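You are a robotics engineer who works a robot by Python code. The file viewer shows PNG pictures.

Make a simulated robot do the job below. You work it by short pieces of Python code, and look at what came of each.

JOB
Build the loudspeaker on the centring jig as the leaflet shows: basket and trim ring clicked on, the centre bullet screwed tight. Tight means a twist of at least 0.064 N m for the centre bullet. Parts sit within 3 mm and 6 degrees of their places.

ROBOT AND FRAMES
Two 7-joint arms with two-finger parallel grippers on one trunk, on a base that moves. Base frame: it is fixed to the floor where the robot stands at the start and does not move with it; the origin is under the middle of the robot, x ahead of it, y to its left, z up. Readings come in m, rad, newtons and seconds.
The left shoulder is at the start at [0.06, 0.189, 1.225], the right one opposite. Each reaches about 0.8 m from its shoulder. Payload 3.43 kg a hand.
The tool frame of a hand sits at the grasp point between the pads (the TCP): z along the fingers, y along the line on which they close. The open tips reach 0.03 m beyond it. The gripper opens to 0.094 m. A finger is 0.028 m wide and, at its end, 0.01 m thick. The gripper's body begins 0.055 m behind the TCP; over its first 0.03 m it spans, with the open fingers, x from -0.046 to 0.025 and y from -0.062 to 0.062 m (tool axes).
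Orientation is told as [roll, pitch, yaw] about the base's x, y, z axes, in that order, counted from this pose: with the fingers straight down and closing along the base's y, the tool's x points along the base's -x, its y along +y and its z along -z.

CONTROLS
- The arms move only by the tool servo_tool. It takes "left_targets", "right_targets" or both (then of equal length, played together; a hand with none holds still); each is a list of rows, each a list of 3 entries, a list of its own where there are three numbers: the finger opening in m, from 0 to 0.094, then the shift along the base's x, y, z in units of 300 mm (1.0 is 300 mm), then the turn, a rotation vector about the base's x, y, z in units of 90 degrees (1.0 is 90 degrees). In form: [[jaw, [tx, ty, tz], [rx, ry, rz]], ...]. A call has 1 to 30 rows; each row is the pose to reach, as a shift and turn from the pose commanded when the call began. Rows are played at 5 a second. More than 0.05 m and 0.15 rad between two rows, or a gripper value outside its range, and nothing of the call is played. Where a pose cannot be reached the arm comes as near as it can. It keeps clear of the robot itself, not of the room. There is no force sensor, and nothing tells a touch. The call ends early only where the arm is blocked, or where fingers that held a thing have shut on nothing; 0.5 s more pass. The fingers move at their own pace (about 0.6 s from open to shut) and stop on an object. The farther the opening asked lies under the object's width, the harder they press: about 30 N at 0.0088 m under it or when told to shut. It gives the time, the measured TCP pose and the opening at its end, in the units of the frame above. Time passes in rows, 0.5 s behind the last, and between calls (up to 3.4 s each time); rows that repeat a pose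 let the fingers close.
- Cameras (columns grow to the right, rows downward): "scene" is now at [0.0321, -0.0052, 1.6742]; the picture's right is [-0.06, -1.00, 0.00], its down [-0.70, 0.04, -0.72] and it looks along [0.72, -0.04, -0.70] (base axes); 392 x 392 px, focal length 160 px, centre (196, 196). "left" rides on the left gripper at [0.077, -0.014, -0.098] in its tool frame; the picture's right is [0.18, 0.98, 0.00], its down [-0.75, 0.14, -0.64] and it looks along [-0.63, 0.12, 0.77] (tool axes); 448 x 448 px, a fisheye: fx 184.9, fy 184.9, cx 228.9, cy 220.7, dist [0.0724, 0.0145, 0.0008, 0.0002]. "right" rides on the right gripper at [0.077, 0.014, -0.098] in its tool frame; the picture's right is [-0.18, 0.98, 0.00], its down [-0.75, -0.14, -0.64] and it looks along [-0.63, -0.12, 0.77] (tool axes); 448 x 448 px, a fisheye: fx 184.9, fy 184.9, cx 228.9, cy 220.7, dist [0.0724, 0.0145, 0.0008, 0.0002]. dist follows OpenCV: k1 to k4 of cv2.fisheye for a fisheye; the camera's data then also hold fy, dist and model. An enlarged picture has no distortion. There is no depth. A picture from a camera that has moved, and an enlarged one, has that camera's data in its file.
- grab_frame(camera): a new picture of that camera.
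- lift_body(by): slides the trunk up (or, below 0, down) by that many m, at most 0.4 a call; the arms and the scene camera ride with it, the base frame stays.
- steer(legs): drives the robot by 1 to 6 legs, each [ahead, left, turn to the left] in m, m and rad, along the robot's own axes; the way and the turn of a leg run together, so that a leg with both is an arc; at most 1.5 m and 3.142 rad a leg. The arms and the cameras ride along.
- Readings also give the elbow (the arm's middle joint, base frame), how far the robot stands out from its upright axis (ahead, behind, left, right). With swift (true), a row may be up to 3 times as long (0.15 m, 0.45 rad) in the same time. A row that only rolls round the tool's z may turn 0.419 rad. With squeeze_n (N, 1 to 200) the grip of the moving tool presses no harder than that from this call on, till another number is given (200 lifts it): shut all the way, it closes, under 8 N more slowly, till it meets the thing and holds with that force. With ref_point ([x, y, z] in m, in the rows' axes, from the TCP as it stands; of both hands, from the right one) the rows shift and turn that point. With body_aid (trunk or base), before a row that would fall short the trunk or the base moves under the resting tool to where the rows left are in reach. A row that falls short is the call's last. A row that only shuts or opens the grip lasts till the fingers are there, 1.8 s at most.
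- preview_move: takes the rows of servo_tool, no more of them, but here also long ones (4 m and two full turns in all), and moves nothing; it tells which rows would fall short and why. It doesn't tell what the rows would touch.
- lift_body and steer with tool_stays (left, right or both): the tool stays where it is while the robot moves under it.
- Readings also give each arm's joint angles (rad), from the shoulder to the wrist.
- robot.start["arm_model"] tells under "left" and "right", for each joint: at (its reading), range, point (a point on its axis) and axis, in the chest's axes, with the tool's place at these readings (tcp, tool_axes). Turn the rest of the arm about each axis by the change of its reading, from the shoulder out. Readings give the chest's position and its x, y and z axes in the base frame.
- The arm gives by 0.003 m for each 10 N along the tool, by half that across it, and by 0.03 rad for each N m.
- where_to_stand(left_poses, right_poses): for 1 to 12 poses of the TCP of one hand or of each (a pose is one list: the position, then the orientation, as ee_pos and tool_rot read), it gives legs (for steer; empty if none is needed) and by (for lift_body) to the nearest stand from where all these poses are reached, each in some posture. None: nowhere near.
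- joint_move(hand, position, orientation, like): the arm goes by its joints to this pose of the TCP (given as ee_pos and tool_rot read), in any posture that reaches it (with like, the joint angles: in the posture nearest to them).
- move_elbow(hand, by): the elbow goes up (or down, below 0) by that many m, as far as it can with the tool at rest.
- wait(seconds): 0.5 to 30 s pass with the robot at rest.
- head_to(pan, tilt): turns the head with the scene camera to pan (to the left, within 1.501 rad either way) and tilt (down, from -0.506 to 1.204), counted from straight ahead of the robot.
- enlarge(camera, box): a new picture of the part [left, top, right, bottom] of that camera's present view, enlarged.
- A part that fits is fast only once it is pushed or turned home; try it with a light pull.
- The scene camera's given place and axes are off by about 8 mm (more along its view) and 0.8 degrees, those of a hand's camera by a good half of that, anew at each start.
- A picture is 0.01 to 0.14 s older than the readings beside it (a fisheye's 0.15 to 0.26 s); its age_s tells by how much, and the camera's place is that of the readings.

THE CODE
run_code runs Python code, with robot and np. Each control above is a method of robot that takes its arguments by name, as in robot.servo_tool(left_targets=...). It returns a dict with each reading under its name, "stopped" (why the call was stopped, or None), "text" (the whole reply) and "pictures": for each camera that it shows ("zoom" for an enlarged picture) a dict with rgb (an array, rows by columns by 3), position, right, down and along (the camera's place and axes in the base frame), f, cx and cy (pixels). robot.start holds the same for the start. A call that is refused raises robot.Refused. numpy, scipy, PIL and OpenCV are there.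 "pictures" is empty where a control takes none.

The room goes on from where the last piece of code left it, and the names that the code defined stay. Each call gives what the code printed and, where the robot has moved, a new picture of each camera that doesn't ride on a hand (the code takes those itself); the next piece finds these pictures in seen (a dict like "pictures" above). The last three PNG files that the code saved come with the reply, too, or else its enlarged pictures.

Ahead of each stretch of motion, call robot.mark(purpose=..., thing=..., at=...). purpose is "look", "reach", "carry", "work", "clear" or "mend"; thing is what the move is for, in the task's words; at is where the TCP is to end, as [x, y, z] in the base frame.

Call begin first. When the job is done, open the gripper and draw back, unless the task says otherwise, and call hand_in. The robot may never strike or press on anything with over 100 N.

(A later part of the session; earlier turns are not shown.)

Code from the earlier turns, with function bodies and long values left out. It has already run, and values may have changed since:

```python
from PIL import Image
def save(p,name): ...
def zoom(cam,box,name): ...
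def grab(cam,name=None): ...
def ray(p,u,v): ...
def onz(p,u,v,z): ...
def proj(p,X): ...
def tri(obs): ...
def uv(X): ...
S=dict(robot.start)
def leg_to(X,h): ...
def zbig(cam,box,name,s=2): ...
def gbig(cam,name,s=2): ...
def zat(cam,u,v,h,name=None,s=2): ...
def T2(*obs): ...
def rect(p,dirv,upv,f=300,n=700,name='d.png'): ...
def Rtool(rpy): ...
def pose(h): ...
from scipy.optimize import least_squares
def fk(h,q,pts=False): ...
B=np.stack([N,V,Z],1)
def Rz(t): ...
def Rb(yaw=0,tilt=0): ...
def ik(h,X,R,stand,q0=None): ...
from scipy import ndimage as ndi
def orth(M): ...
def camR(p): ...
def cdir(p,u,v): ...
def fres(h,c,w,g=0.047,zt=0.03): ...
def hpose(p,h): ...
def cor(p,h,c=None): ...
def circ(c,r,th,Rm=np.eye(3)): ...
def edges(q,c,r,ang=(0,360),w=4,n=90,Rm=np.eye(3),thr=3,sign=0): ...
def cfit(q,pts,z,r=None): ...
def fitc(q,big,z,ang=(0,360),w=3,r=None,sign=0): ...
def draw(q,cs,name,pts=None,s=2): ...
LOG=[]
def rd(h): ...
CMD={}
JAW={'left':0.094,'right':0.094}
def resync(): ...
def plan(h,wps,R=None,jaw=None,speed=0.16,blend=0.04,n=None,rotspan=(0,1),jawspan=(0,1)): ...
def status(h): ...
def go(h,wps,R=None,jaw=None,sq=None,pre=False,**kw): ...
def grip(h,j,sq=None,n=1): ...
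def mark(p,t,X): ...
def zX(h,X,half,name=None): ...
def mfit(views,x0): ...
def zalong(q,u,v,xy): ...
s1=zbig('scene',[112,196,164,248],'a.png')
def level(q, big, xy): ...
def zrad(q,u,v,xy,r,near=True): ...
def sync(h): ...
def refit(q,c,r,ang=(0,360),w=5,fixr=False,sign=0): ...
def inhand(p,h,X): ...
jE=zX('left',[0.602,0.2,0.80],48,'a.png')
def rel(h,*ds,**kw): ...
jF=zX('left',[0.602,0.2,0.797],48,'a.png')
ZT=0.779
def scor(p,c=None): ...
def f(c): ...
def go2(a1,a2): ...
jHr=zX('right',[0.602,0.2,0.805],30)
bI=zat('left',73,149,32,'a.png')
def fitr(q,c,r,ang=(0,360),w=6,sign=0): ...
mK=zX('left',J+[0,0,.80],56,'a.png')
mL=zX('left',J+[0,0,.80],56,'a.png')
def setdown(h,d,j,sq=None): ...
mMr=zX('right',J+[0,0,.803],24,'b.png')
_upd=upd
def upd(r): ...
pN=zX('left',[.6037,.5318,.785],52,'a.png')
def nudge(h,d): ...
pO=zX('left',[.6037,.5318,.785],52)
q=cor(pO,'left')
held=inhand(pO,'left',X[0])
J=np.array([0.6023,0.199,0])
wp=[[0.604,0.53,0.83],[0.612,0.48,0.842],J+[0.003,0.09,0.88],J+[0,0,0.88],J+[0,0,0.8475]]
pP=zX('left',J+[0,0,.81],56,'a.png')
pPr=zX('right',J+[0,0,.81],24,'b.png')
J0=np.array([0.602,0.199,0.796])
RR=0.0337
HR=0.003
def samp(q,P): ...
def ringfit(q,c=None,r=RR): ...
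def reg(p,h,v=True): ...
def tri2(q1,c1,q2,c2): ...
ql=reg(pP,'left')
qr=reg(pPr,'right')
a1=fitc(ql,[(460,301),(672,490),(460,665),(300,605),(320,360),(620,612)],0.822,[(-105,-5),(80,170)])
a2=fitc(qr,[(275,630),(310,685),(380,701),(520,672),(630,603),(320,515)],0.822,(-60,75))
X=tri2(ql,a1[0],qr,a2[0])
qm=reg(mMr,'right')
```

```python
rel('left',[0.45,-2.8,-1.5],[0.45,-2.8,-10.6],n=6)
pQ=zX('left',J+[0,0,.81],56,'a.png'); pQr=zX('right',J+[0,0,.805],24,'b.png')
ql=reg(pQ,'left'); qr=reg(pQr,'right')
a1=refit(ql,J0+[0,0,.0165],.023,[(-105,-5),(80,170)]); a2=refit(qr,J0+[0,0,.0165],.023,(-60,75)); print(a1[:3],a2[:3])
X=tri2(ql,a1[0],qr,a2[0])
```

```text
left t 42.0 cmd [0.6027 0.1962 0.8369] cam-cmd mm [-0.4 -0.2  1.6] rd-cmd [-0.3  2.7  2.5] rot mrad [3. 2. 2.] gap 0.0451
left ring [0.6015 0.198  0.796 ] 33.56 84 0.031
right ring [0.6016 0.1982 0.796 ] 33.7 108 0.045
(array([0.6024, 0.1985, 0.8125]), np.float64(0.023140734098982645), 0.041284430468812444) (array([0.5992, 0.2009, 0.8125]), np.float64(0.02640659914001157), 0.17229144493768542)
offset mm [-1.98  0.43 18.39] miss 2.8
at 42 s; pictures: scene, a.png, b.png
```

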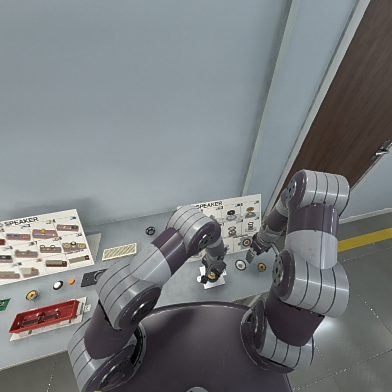

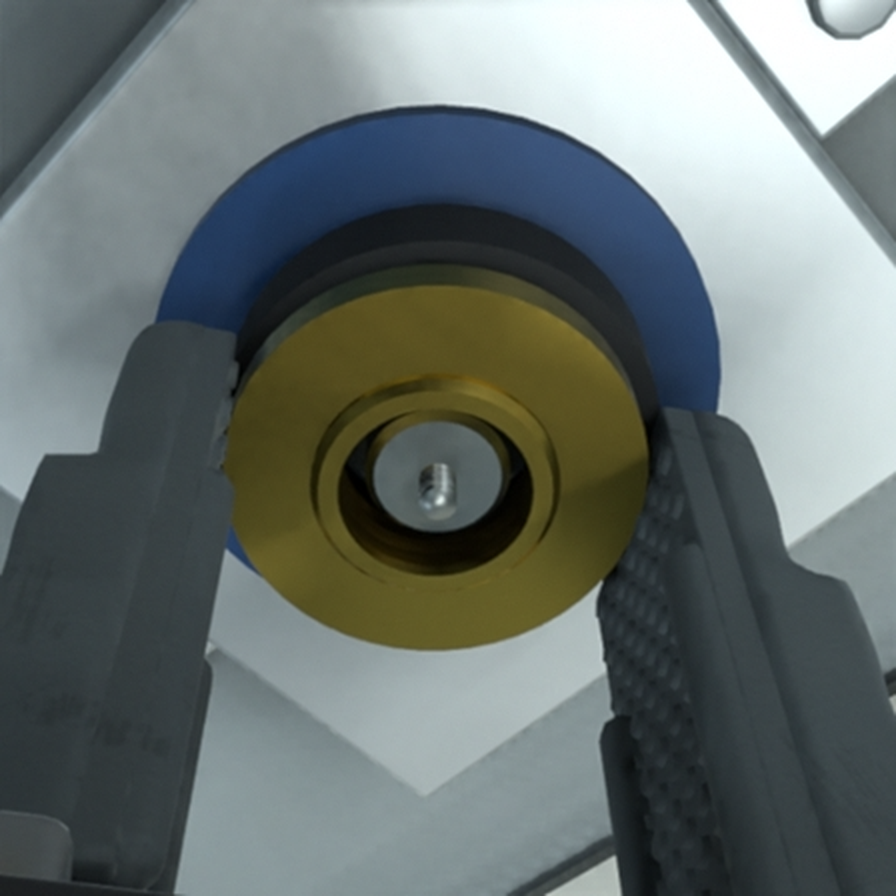

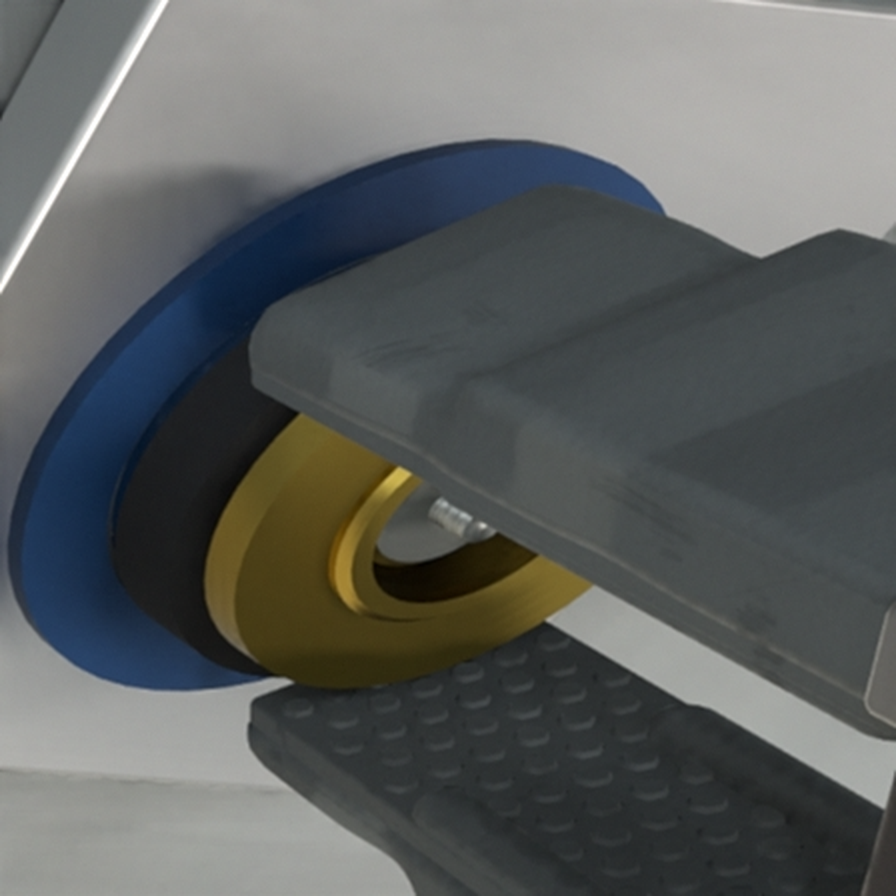

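```python
a2=fitc(qr,[(236,610),(270,671),(340,688),(480,657),(580,593),(280,503)],0.8125,(-60,75)); print(a2[:3])
X=tri2(ql,a1[0],qr,a2[0]); print(inhand(pQ,'left',fitr(cor(pQ,'left'),[.602,.198,.813],.023,[(-105,-5),(80,170)])[0]))
print('magnet',refit(qm,J0+[0,0,.012],.0249,(20,130))[:3],refit(qm,J0+[0,0,.002],.0249,(190,310))[:3])
print('pole L',fitc(ql,[(437,422),(374,478),(502,478),(437,531)],0.8133)[:3])
draw(qm,[(J0+[0,0,.012],.0249),(J0+[0,0,.002],.0249),(J0,RR),(J0+[0,0,.0173],.0071)],'a.png')
draw(qr,[(J0+[0,0,.012],.0249),(J0+[0,0,.012],.023),(J0+[0,0,.0165],.023)],'b.png')
```

```text
(array([0.6023, 0.2025, 0.8125]), np.float64(0.023160163328292623), 0.04290086109802818)
offset mm [-0.69  0.56 19.03] miss 0.2
[0.0019 0.0003 0.0253]
magnet (array([0.6021, 0.1994, 0.808 ]), np.float64(0.02486828456592992), 0.015495078925032227) (array([0.6015, 0.197 , 0.798 ]), np.float64(0.023975936250359958), 0.054346514580755)
pole L (array([0.6015, 0.1997, 0.8133]), np.float64(0.0069391487480601885), 0.013741962466588473)
at 42 s; pictures: a.png, b.png
```

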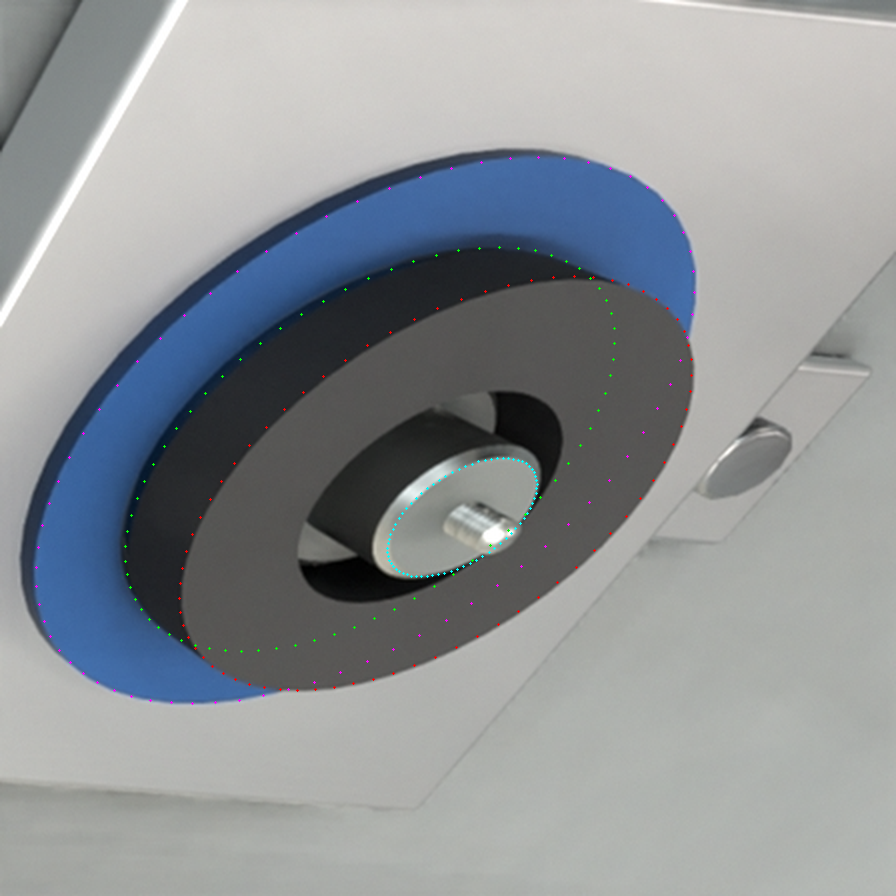

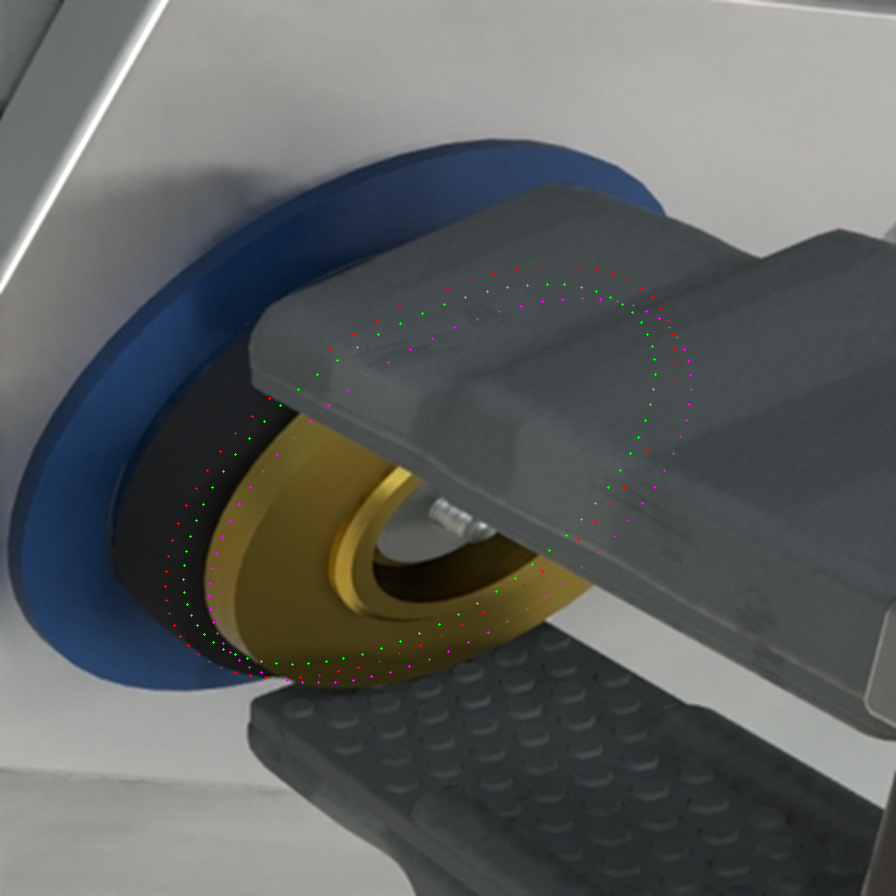

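```python
def rows(h,ds,jaws=None,sq=None):
    rr=[[JAW[h] if jaws is None else jaws[i],[float(x) for x in B@np.array(d,float)/300],[0,0,0]] for i,d in enumerate(ds)]
    args={h+'_targets':rr}
    if sq: args['squeeze_n']=sq
    upd(robot.servo_tool(**args)); JAW[h]=rr[-1][0]; nudge(h,ds[-1]); return status(h)
rows('left',[[0.4,-0.25,2.2],[0.7,-0.45,2.0],[0.7,-0.45,1],[0.7,-0.45,0]])
pQ=zX('left',J+[0,0,.81],56,'a.png'); pQr=zX('right',J+[0,0,.805],24,'b.png')
ql=reg(pQ,'left'); qr=reg(pQr,'right')
draw(qr,[(J0+[0,0,.012],.0249),(J0+[0,0,.012],.023),(J0+[0,0,.0165],.023)],'b.png')
draw(ql,[(J0+[0,0,.012],.0249),(J0+[0,0,.012],.023),(J0+[0,0,.0165],.023)],'a.png')
```

```text
left t 43.0 cmd [0.6034 0.1958 0.8369] cam-cmd mm [-0.4  0.2  1.7] rd-cmd [-0.4  3.   2.4] rot mrad [5. 3. 2.] gap 0.0451
left ring [0.6016 0.198  0.796 ] 33.55 85 0.034
right ring [0.6018 0.1985 0.796 ] 33.73 110 0.043
at 43 s; pictures: scene, b.png, a.png
```

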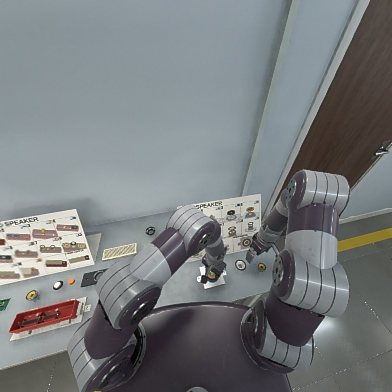

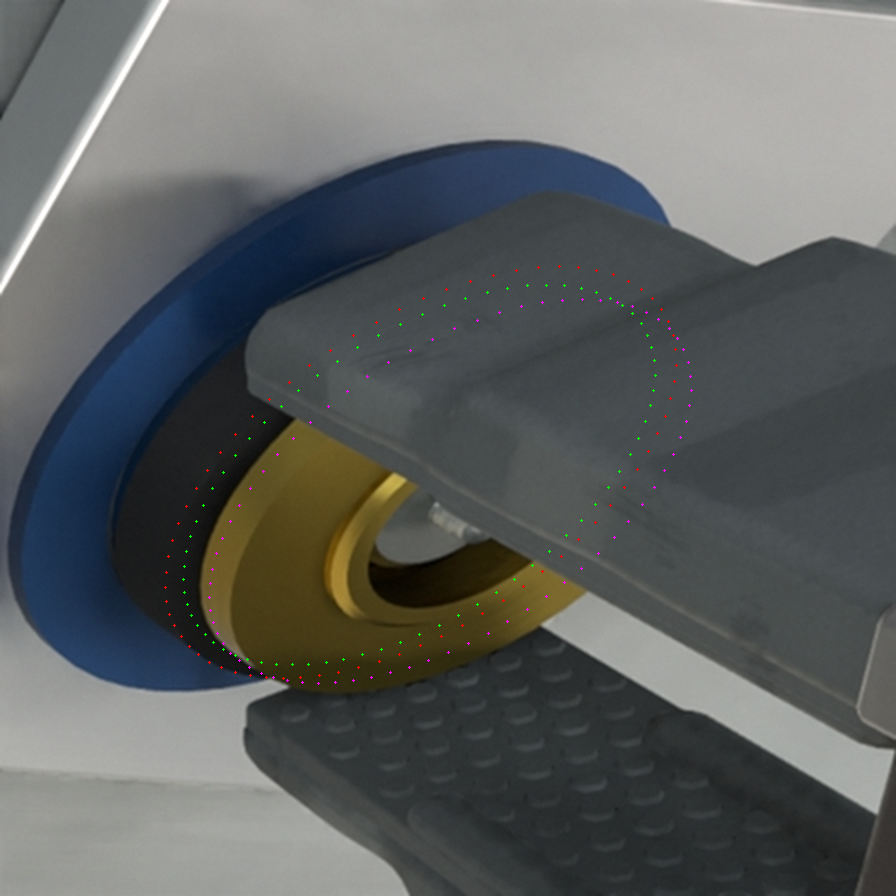

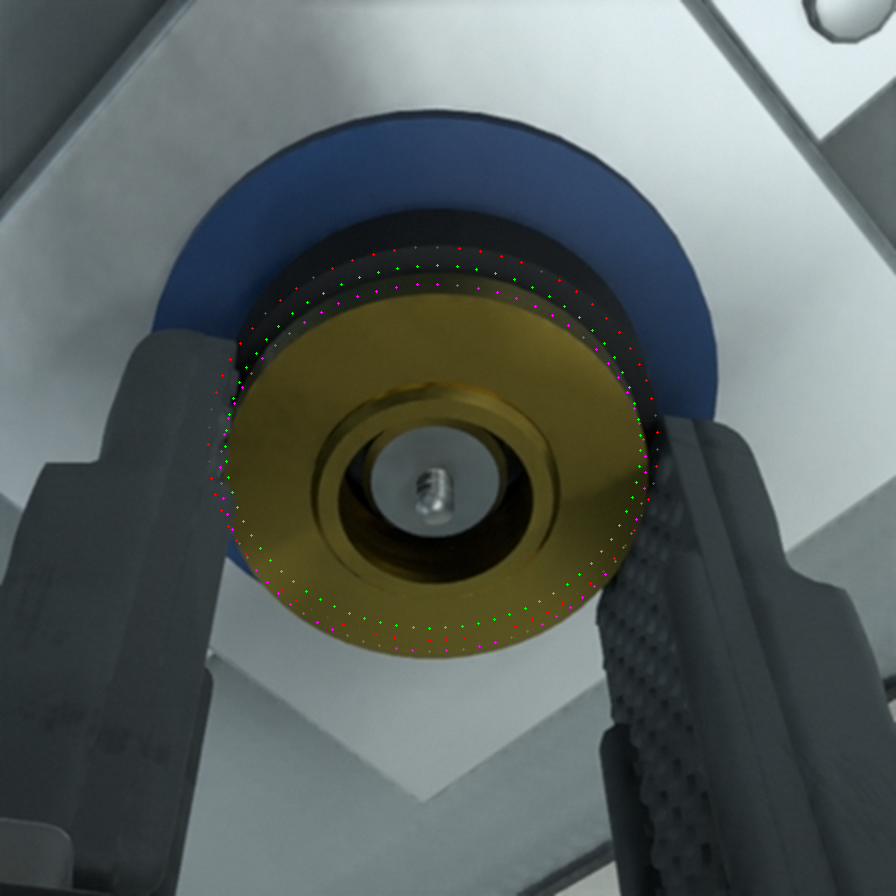

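```python
a1=refit(ql,J0+[0,0,.019],.023,[(-105,-5),(80,170)],w=3); a2=fitc(qr,[(231,615),(265,676),(340,693),(480,660),(580,596),(276,507)],0.815,(-60,75)); print(a1[:3],a2[:3])
X=tri2(ql,a1[0],qr,a2[0])
m1=refit(ql,J0+[0,0,.012],.0249,(70,180),w=3,fixr=True); m2=refit(qm,J0+[0,0,.012],.0249,w=3); print(m1[:3],m2[:3]); tri2(ql,m1[0],qm,m2[0])
for L in LOG[-9:]: print(((L[1]-L[5][0])*1000).round(1),((L[3]-L[5][0])*1000).round(1))
print(S['text'])
def bright(p,name,g=0.5):
    im=(255*(p['rgb']/255.)**g).astype(np.uint8); Image.fromarray(im).resize((im.shape[1]*2,im.shape[0]*2),Image.LANCZOS).save(name)
bright(pQr,'a.png'); t=zX('left',J+[-.02,-.012,.81],20); bright(t,'b.png')
u,v=proj(scor(grab('scene')),J0); t=zat('scene',u,v,12); bright(t,'c.png',.7)
```

```text
(array([0.6018, 0.1995, 0.815 ]), np.float64(0.02265796655223999), 0.04130279299059854) (array([0.602 , 0.1995, 0.815 ]), np.float64(0.022869261512829395), 0.035903262582244466)
offset mm [-0.12  0.46 19.03] miss 0.2
(array([0.6022, 0.1995, 0.808 ]), 0.0249, 0.024285661512756657) (array([0.6022, 0.1994, 0.808 ]), np.float64(0.02484808794107607), 0.044160688760208275)
offset mm [ 0.23  0.46 11.94] miss 0.0
[-1.2 -0.3  1.2] [-1.7  1.2  0.3]
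[-1.7  0.2  1.3] [-1.1  1.6  0.1]
[-2.5  0.2 -0.4] [-0.5  0.9  0.1]
[ -0.9 -55.6  44.2] [  0.9 -54.3  43.7]
[ 0.5 -2.9 -0.6] [ 0.7 -1.8 -1.8]
[-0.6 -2.5 -0.9] [ 0.4 -1.5 -1.5]
[-0.6  1.1 -0.2] [ 0.7  1.2 -0.5]
[-0.4 -0.2  1.6] [-0.3  2.7  2.5]
[-0.4  0.2  1.7] [-0.4  3.   2.4]
time: 43.0
left_ee_pos: [0.5925, -0.2282, 0.8393]
left_tool_rot: [0.001, 0.003, -1.644]
left_finger_gap: 0.0451
left_joint angles: [-0.853, 0.695, 0.478, 1.656, 0.0, 0.314, 0.065]
left_elbow: [0.6074, -0.1128, 1.2924]
right_ee_pos: [0.4622, -0.3933, 0.9147]
right_tool_rot: [0.001, -0.002, -0.408]
right_finger_gap: 0.0941
right_joint angles: [0.374, 0.374, 0.449, 2.033, 0.0, 0.284, -0.82]
right_elbow: [0.4237, -0.2886, 1.3675]
left joints allow a turn about the tool's z of: [2.967, -2.793]
trunk travel left (down, up): [-0.708, 0.282]
robot x, y, heading: [0.4617, 0.0671, -0.854]
stands out: [0.397, 0.26, 0.28, 0.364]
chest position: [0.4609, 0.0652, 1.1395]
chest axes: [[0.6558, -0.7549, -0.0008], [0.7549, 0.6558, 0.001], [-0.0002, -0.0013, 1.0]]
head pan, tilt: [-0.061, 0.77]
at 43 s; pictures: a.png, b.png, c.png
```

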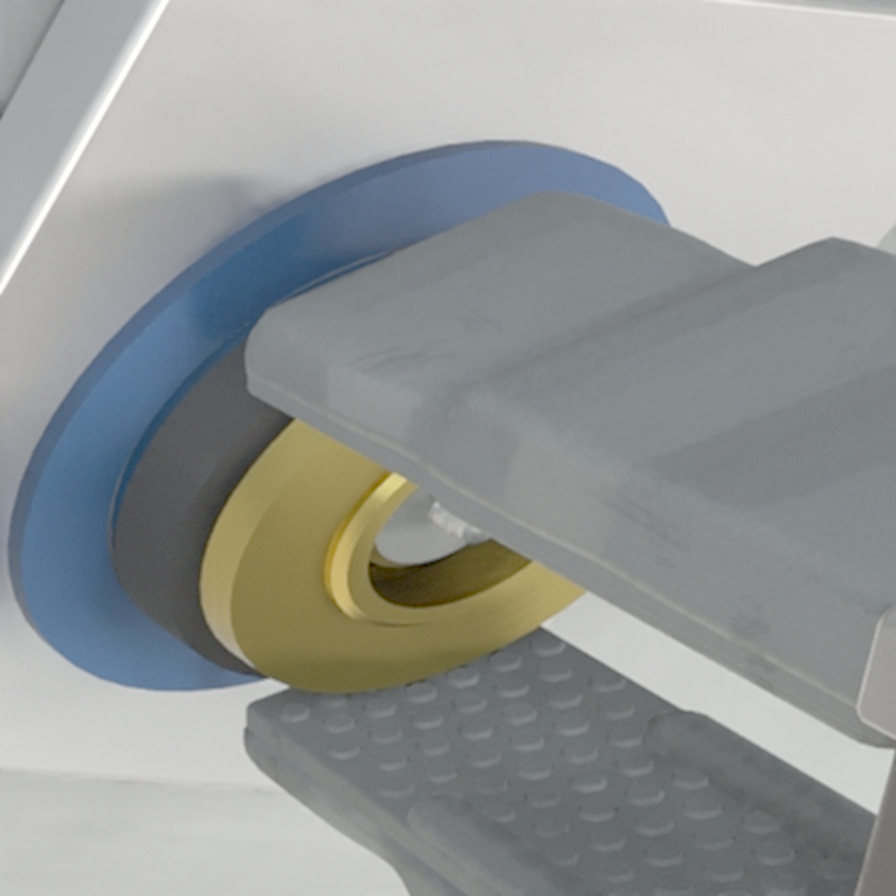

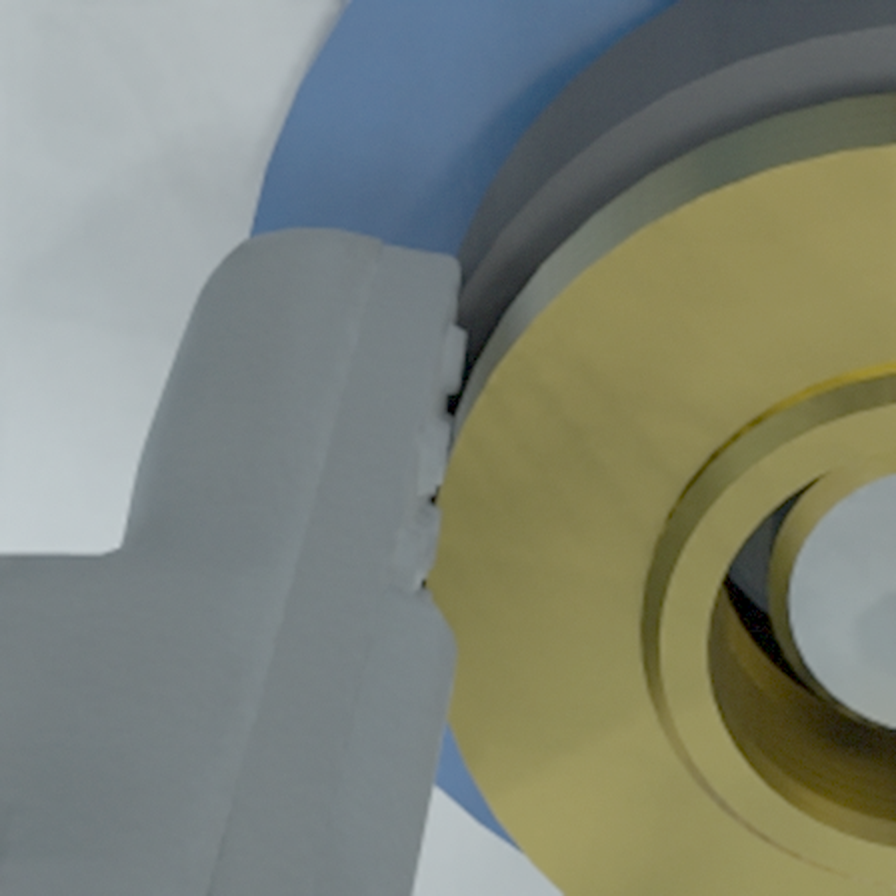

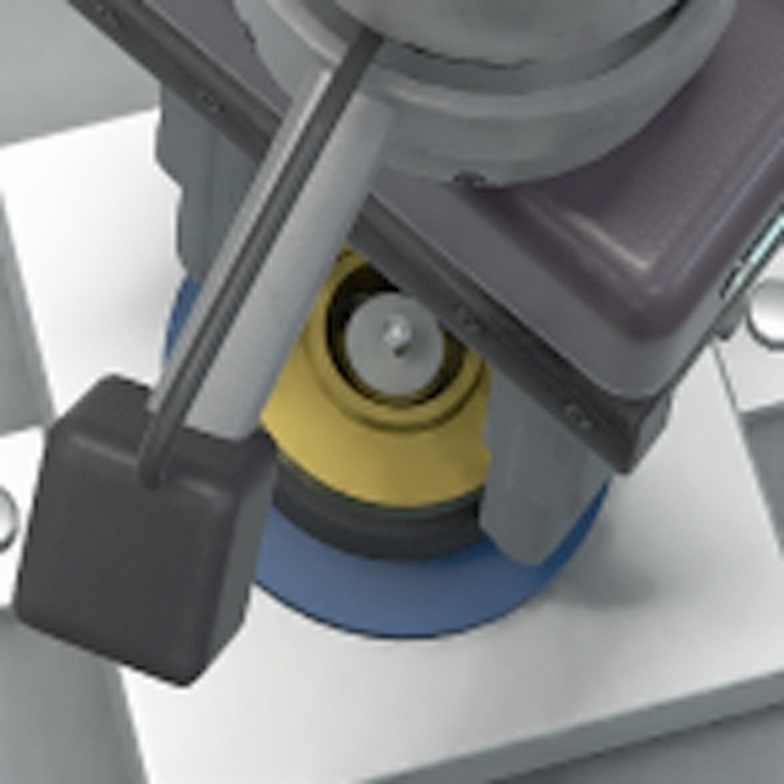

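```python
setdown('left',[0.3,0,1.8],0.058)
pR=zX('left',J+[0,0,.81],56); pRr=zX('right',J+[0,0,.805],24)
ql=reg(pR,'left'); qr=reg(pRr,'right')
draw(qr,[(J0+[0,0,.012],.0249),(J0+[0,0,.012],.023),(J0+[0,0,.0165],.023)],'b.png')
draw(ql,[(J0+[0,0,.012],.0249),(J0+[0,0,.012],.023),(J0+[0,0,.0165],.023)],'a.png')
```

```text
left t 43.7 cmd [0.6037 0.1958 0.8387] cam-cmd mm [-0.5  0.1 -1. ] rd-cmd [-0.2  2.3 -0.6] rot mrad [5. 4. 1.] gap 0.0581
left ring [0.6017 0.1982 0.796 ] 33.57 113 0.024
right ring [0.6019 0.1989 0.796 ] 33.72 89 0.028
at 44 s; pictures: scene, b.png, a.png
```

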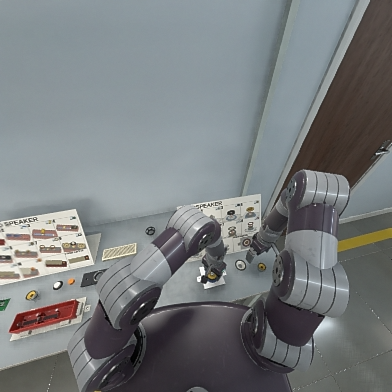

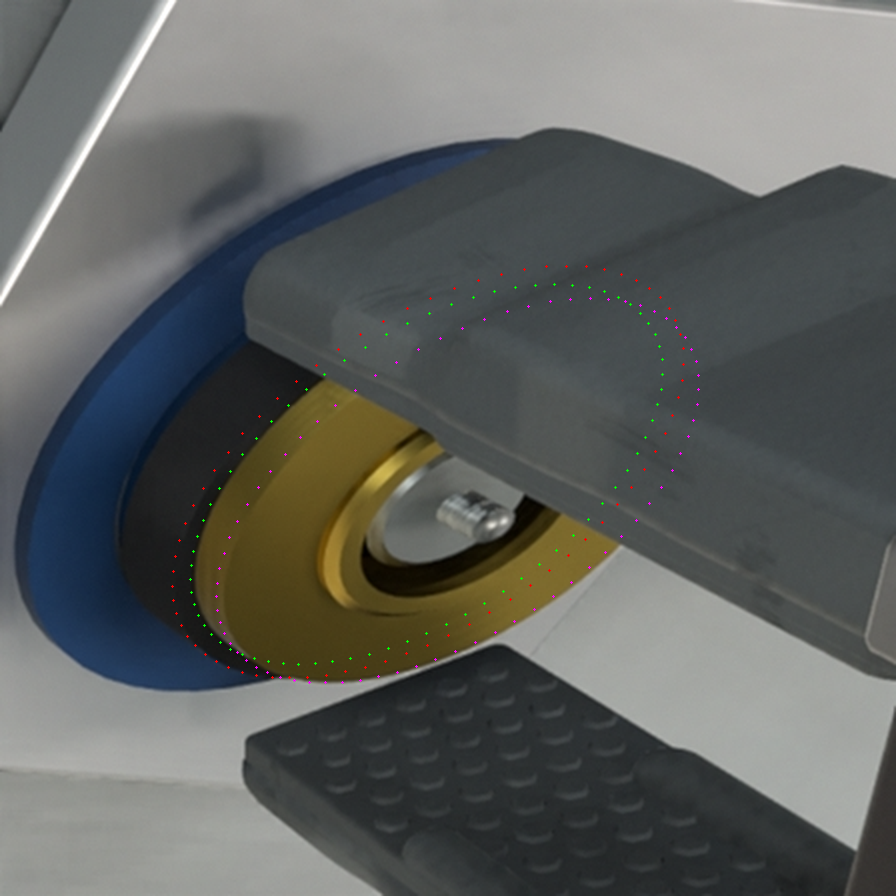

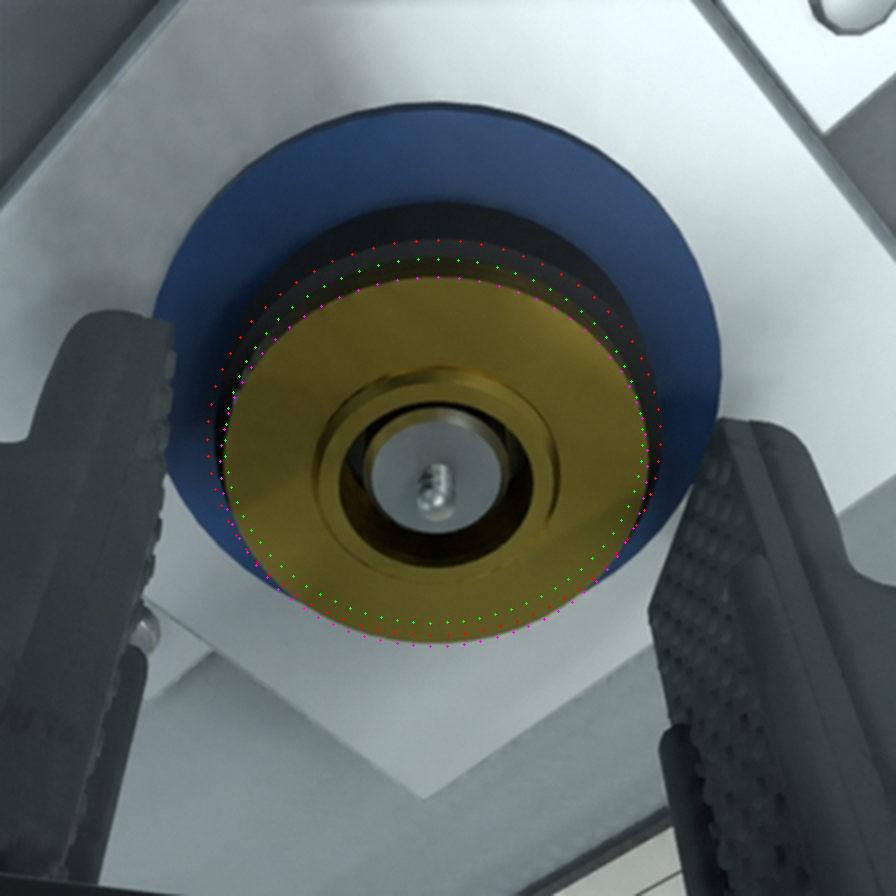

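```python
a1=refit(ql,J0+[0,0,.0165],.023,w=3); a2=fitc(qr,[(222,605),(255,665),(330,683),(480,645),(615,550),(280,470)],0.8125,(-20,75)); XP=tri2(ql,a1[0],qr,a2[0])
q=cor(bI,'left'); bt=fitc(q,[(265,209),(139,320),(250,560),(430,692),(640,757),(763,640),(640,400)],0.80,(-150,-10)); print(bt[:3])
sR=zbig('scene',[140,219,180,259],'c.png'); qs=scor(sR)
print(tri([(q,*proj(q,bt[0])),(scor(s1),448/2,195/2)]))
mark('reach','basket',[0.922,0.475,0.825])
go('left',[CMD['left'][0]+[0,0,0.045],[0.655,0.42,0.885],[0.922,0.476,0.885],[0.922,0.476,0.853]],Rb(-5),jaw=0.074,jawspan=(.1,.6),blend=0.03,speed=0.19,rotspan=(0.25,0.9))
bS=zX('left',[.922,.476,.79],48,'a.png'); gS=zX('left',[1.0,.30,.783],26,'b.png'); cS=zX('left',[.914,.368,.79],24)
```

```text
offset mm [-0.36  0.41 16.7 ] miss 0.4
(array([0.9238, 0.4762, 0.8   ]), np.float64(0.02808769262796786), 0.020300409980694364)
(array([0.9251, 0.4736, 0.7972]), [0.0002, 0.0002])
left t 48.0 cmd [0.922 0.476 0.853] cam-cmd mm [-0.6  1.5  2.5] rd-cmd [-1.1  3.4  1.3] rot mrad [-3.  1. -4.] gap 0.0725
at 48 s; pictures: scene, c.png, a.png, b.png
```

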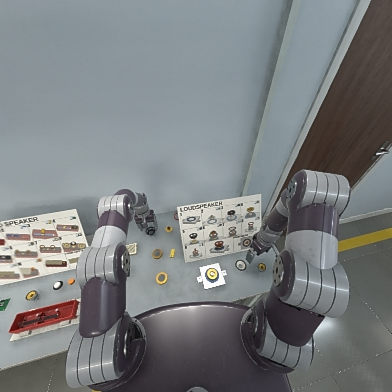

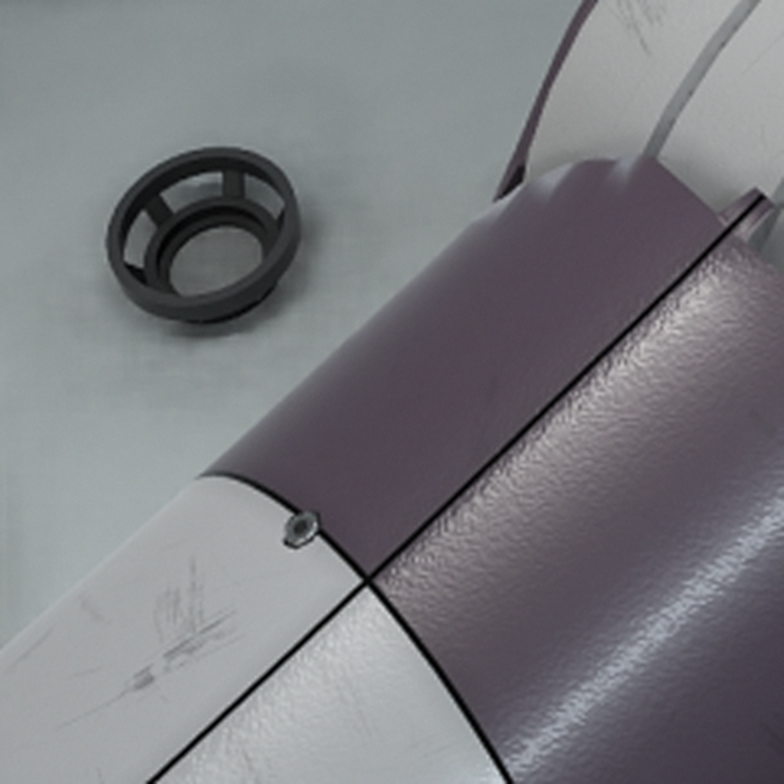

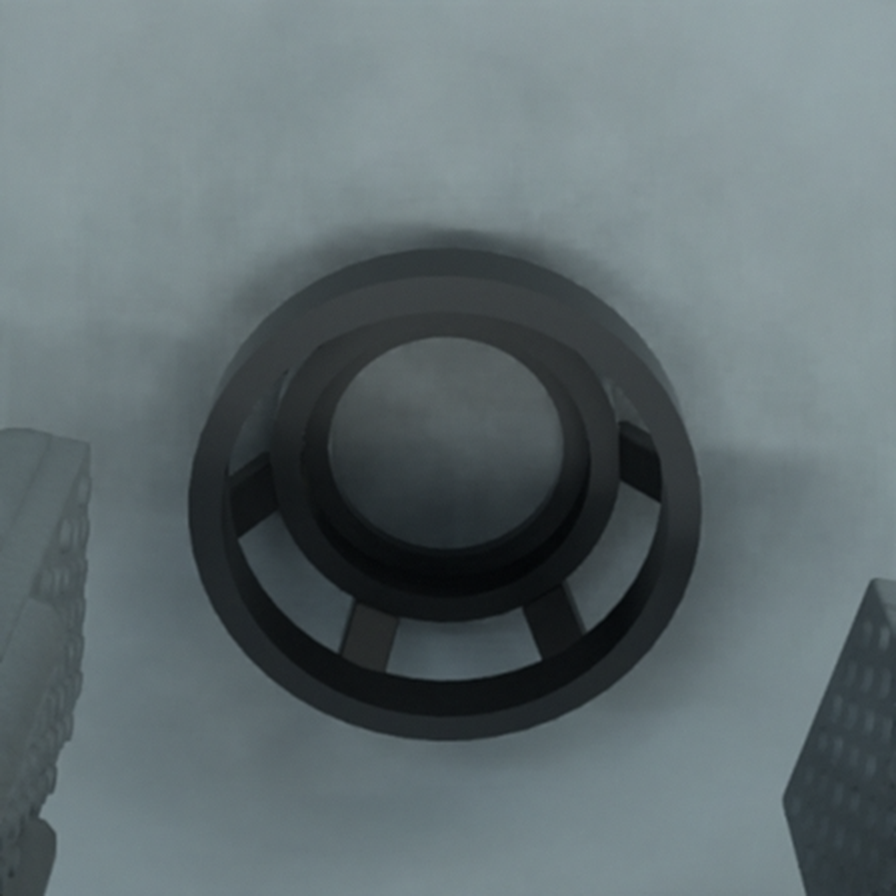

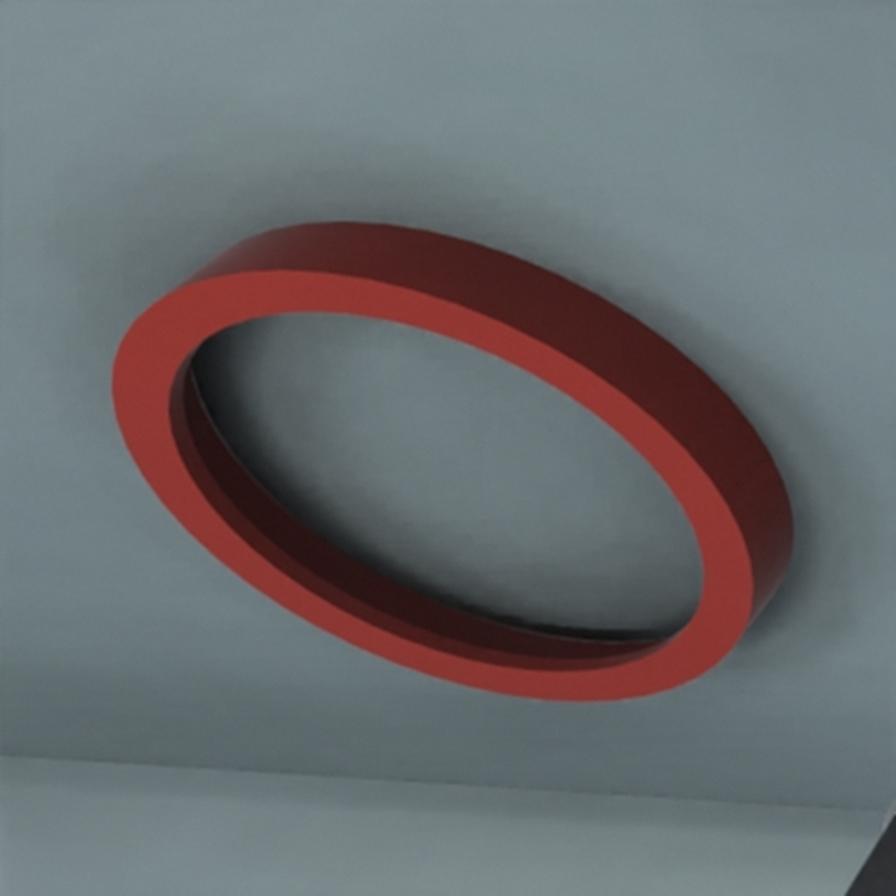

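```python
q=cor(bS,'left'); qI=cor(bI,'left')
b2_=fitc(q,[(189,510),(701,515),(445,741),(270,675),(620,678),(445,276)],0.799,(-100,90)); print(b2_[:3],tri([(qI,*proj(qI,bt[0])),(q,*proj(q,b2_[0]))]))
for z in (0.7975,0.799):
    c=onz(qI,*proj(qI,bt[0]),z); rr=bt[1]*(qI['position'][2]-z)/(qI['position'][2]-.8)
    print(z,c,rr,'inner',level(qI,[(186,345),(290,256),(620,731),(725,630),(420,662)],c)[0],'band bottom',zrad(qI,805,620,c,rr),'mid ring',level(qI,[(371,365),(450,535),(690,656),(415,295)],c)[0],level(qI,[(411,395),(480,324),(690,629),(520,555)],c)[0],'hole',level(qI,[(492,400),(530,349),(690,592),(570,528)],c)[0])
print('hole',cfit(q,np.array([(447,337),(330,440),(564,440),(447,548)])/2,ZT+.001))
for u,v in [(365,668),(564,646),(236,515),(656,470)]:
    X=onz(q,u/2,v/2,0.792)-b2_[0]; print(np.degrees(np.arctan2(X[1],X[0])))
t1=zbig('scene',[180,226,204,250],'a.png'); t2=zat('right',378,290,18,'b.png'); t3=zbig('scene',[202,222,236,256],'c.png')
```

```text
(array([0.9248, 0.4754, 0.799 ]), np.float64(0.02824531888304855), 0.020081650240269533) (array([0.9244, 0.4754, 0.7993]), [0.0002, 0.0002])
0.7975 [0.9251 0.4738 0.7975] 0.028592182706146083 inner [0.7976 0.0247] band bottom 0.7900108729690566 mid ring [0.7827 0.0206] [0.7808 0.0175] hole [0.7741 0.0146]
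0.799 [0.9243 0.4752 0.799 ] 0.028289488659239144 inner [0.7991 0.0244] band bottom 0.7915901573731923 mid ring [0.7844 0.0204] [0.7825 0.0173] hole [0.7759 0.0145]
hole (array([0.9232, 0.4754, 0.78  ]), np.float64(0.0139168621491694), 0.024907334984777124)
-18.711632470113734
42.54051690448751
-80.96606523626187
105.47865252397199
at 48 s; pictures: a.png, b.png, c.png
```

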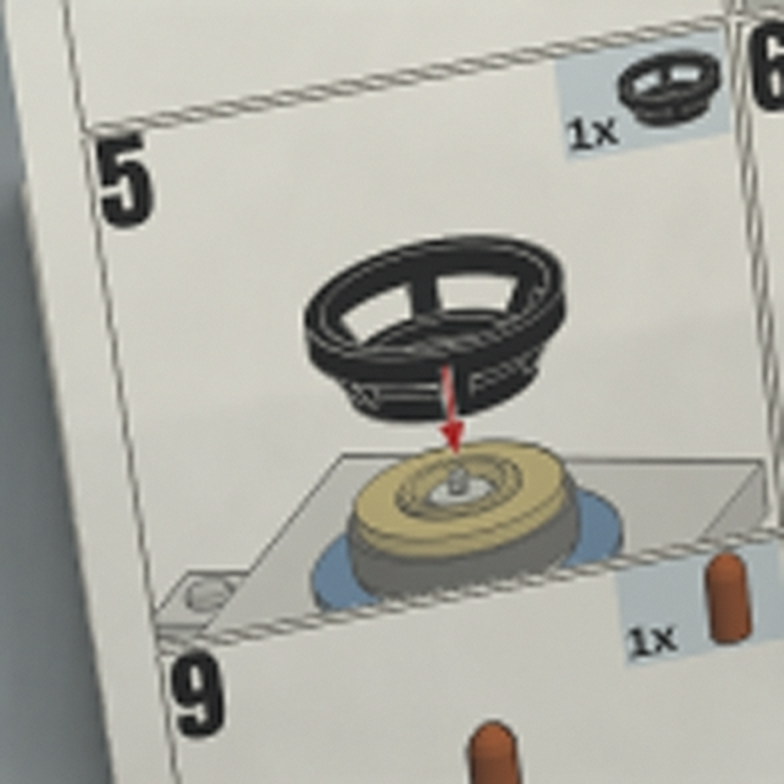

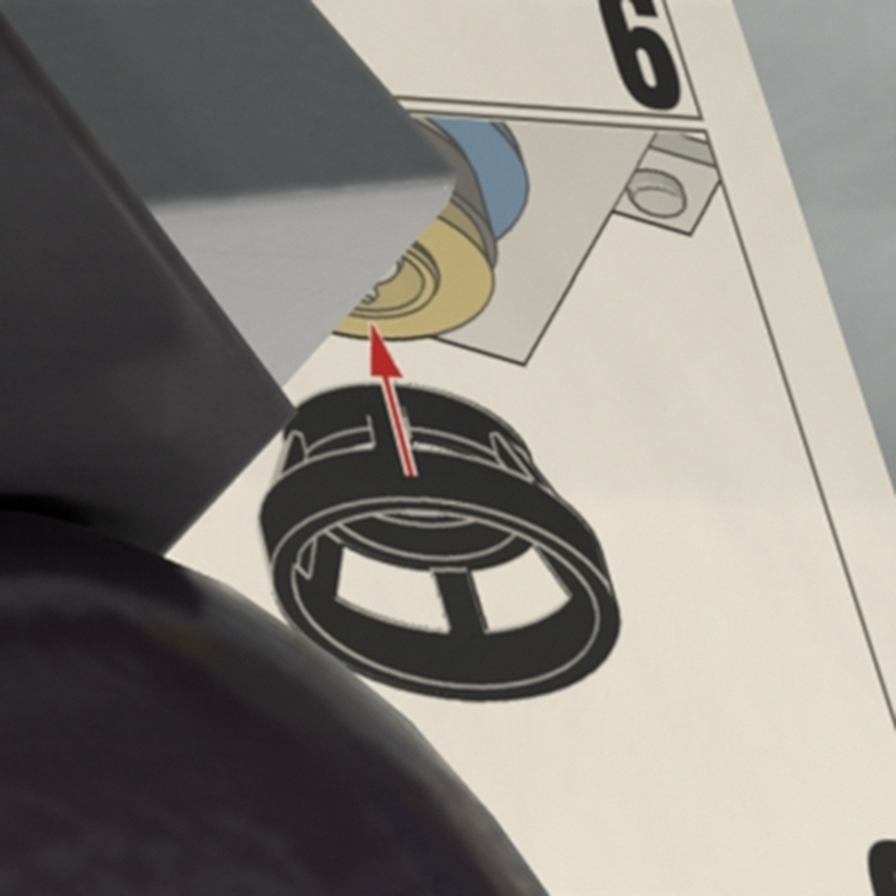

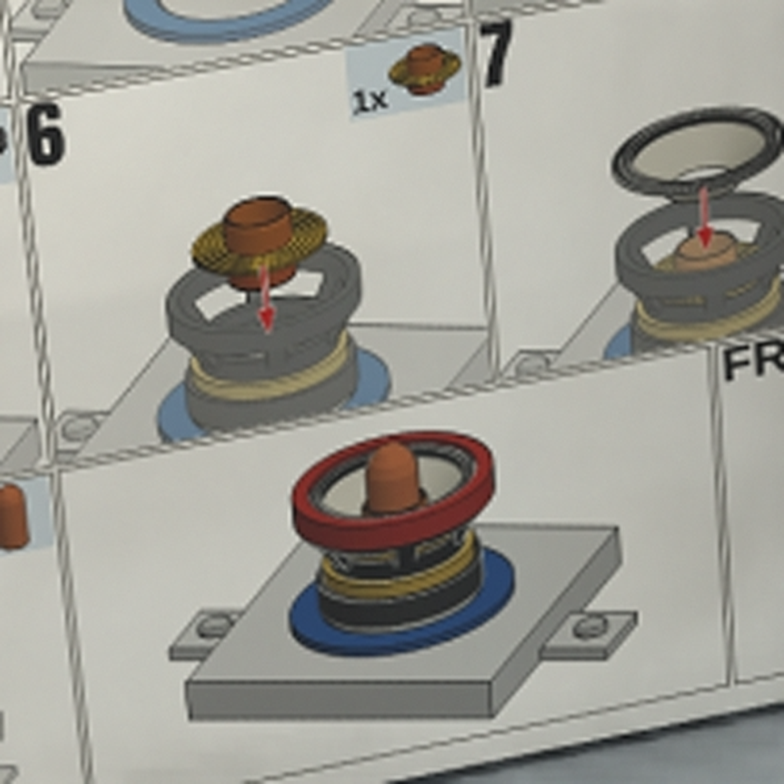

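```python
rel('left',[2.4,-2.2,-15],[2.4,-2.2,-33.5],jaw=0.068,speed=0.05)
grip('left',0.0,sq=30)
bT=zX('left',[.924,.4755,.797],56,'a.png'); q=cor(bT,'left')
for z in (.800,.802): print(refit(q,onz(q,*proj(q,[.924,.4755,.801]),z),.028,[(-55,45)],w=10,sign=1)[:3])
```

```text
left t 49.2 cmd [0.9244 0.4738 0.8195] cam-cmd mm [0.4 0.5 0.4] rd-cmd [0.3 1.6 0.4] rot mrad [-1.  5. -5.] gap 0.0686
left t 50.2 cmd [0.9244 0.4738 0.8195] cam-cmd mm [-0.3  1.4 -0.8] rd-cmd [-0.3  1.4  0.2] rot mrad [-2. -3. -4.] gap 0.0548
(array([0.9231, 0.4754, 0.8   ]), np.float64(0.02752279113880476), 0.015015723107551435)
(array([0.9218, 0.4752, 0.802 ]), np.float64(0.027062868581857417), 0.014762811163422651)
at 50 s; pictures: scene, a.png
```

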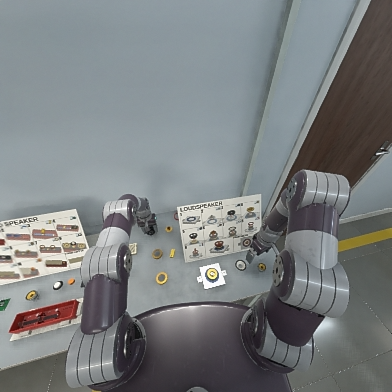

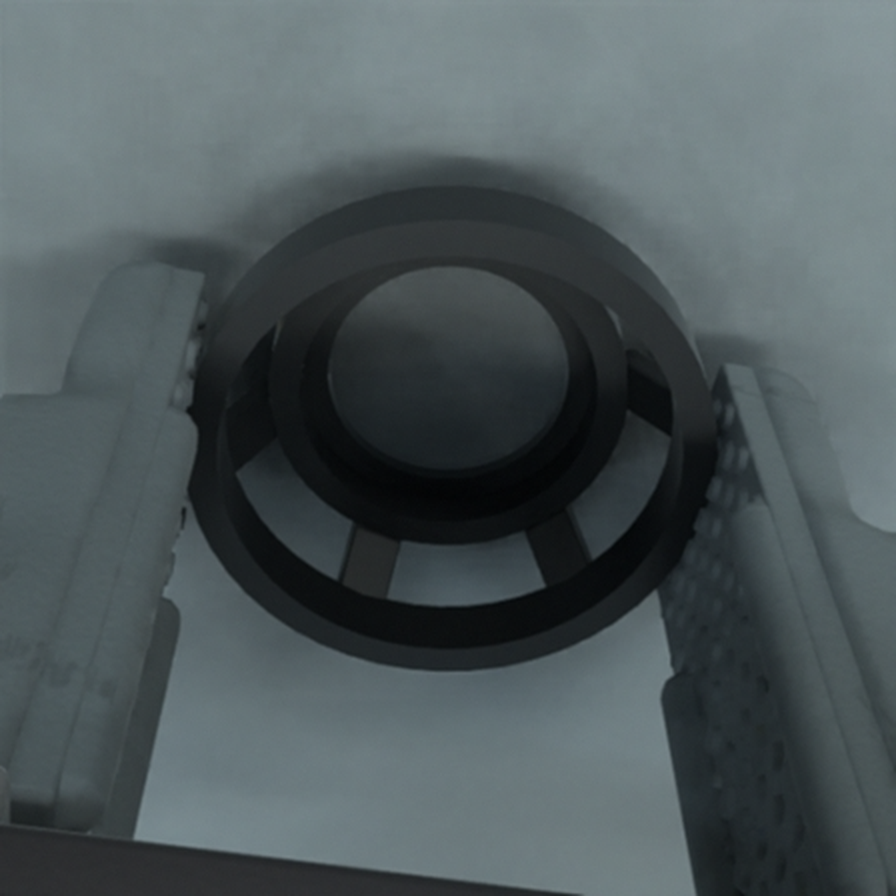

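```python
X=fitr(q,[.9231,.4754,.8],.028,[(-55,45)],w=8,sign=1); held=inhand(bT,'left',X[0]); print(X,held)
T=J0*[1,1,0]-(Rb(-77)@held)*[1,1,0]+np.array([0.5,-1.2,0])/1000
wp=[[0.922,0.474,0.885],[0.64,0.41,0.893],T+[0,0,0.893],T+[0,0,0.8615]]
go('left',wp,Rb(-77),pre=True,blend=0.03,rotspan=(0.12,0.9))
mark('carry','basket',T+[0,0,0.855])
go('left',wp,Rb(-77),blend=0.03,rotspan=(0.12,0.9))
bU=zX('left',J+[0,0,.815],60,'a.png'); bUr=zX('right',J+[0,0,.815],30,'b.png')
```

```text
(array([0.9245, 0.4755, 0.7979]), 0.015032111707259654, 90) [-0.0003  0.0003  0.0208]
every row is in reach
left t 54.3 cmd [0.6021 0.1981 0.8615] cam-cmd mm [-1.9  0.6 -0.5] rd-cmd [-1.4  1.5  1.1] rot mrad [ 3. -0. -1.] gap 0.0548
at 54 s; pictures: scene, a.png, b.png
```

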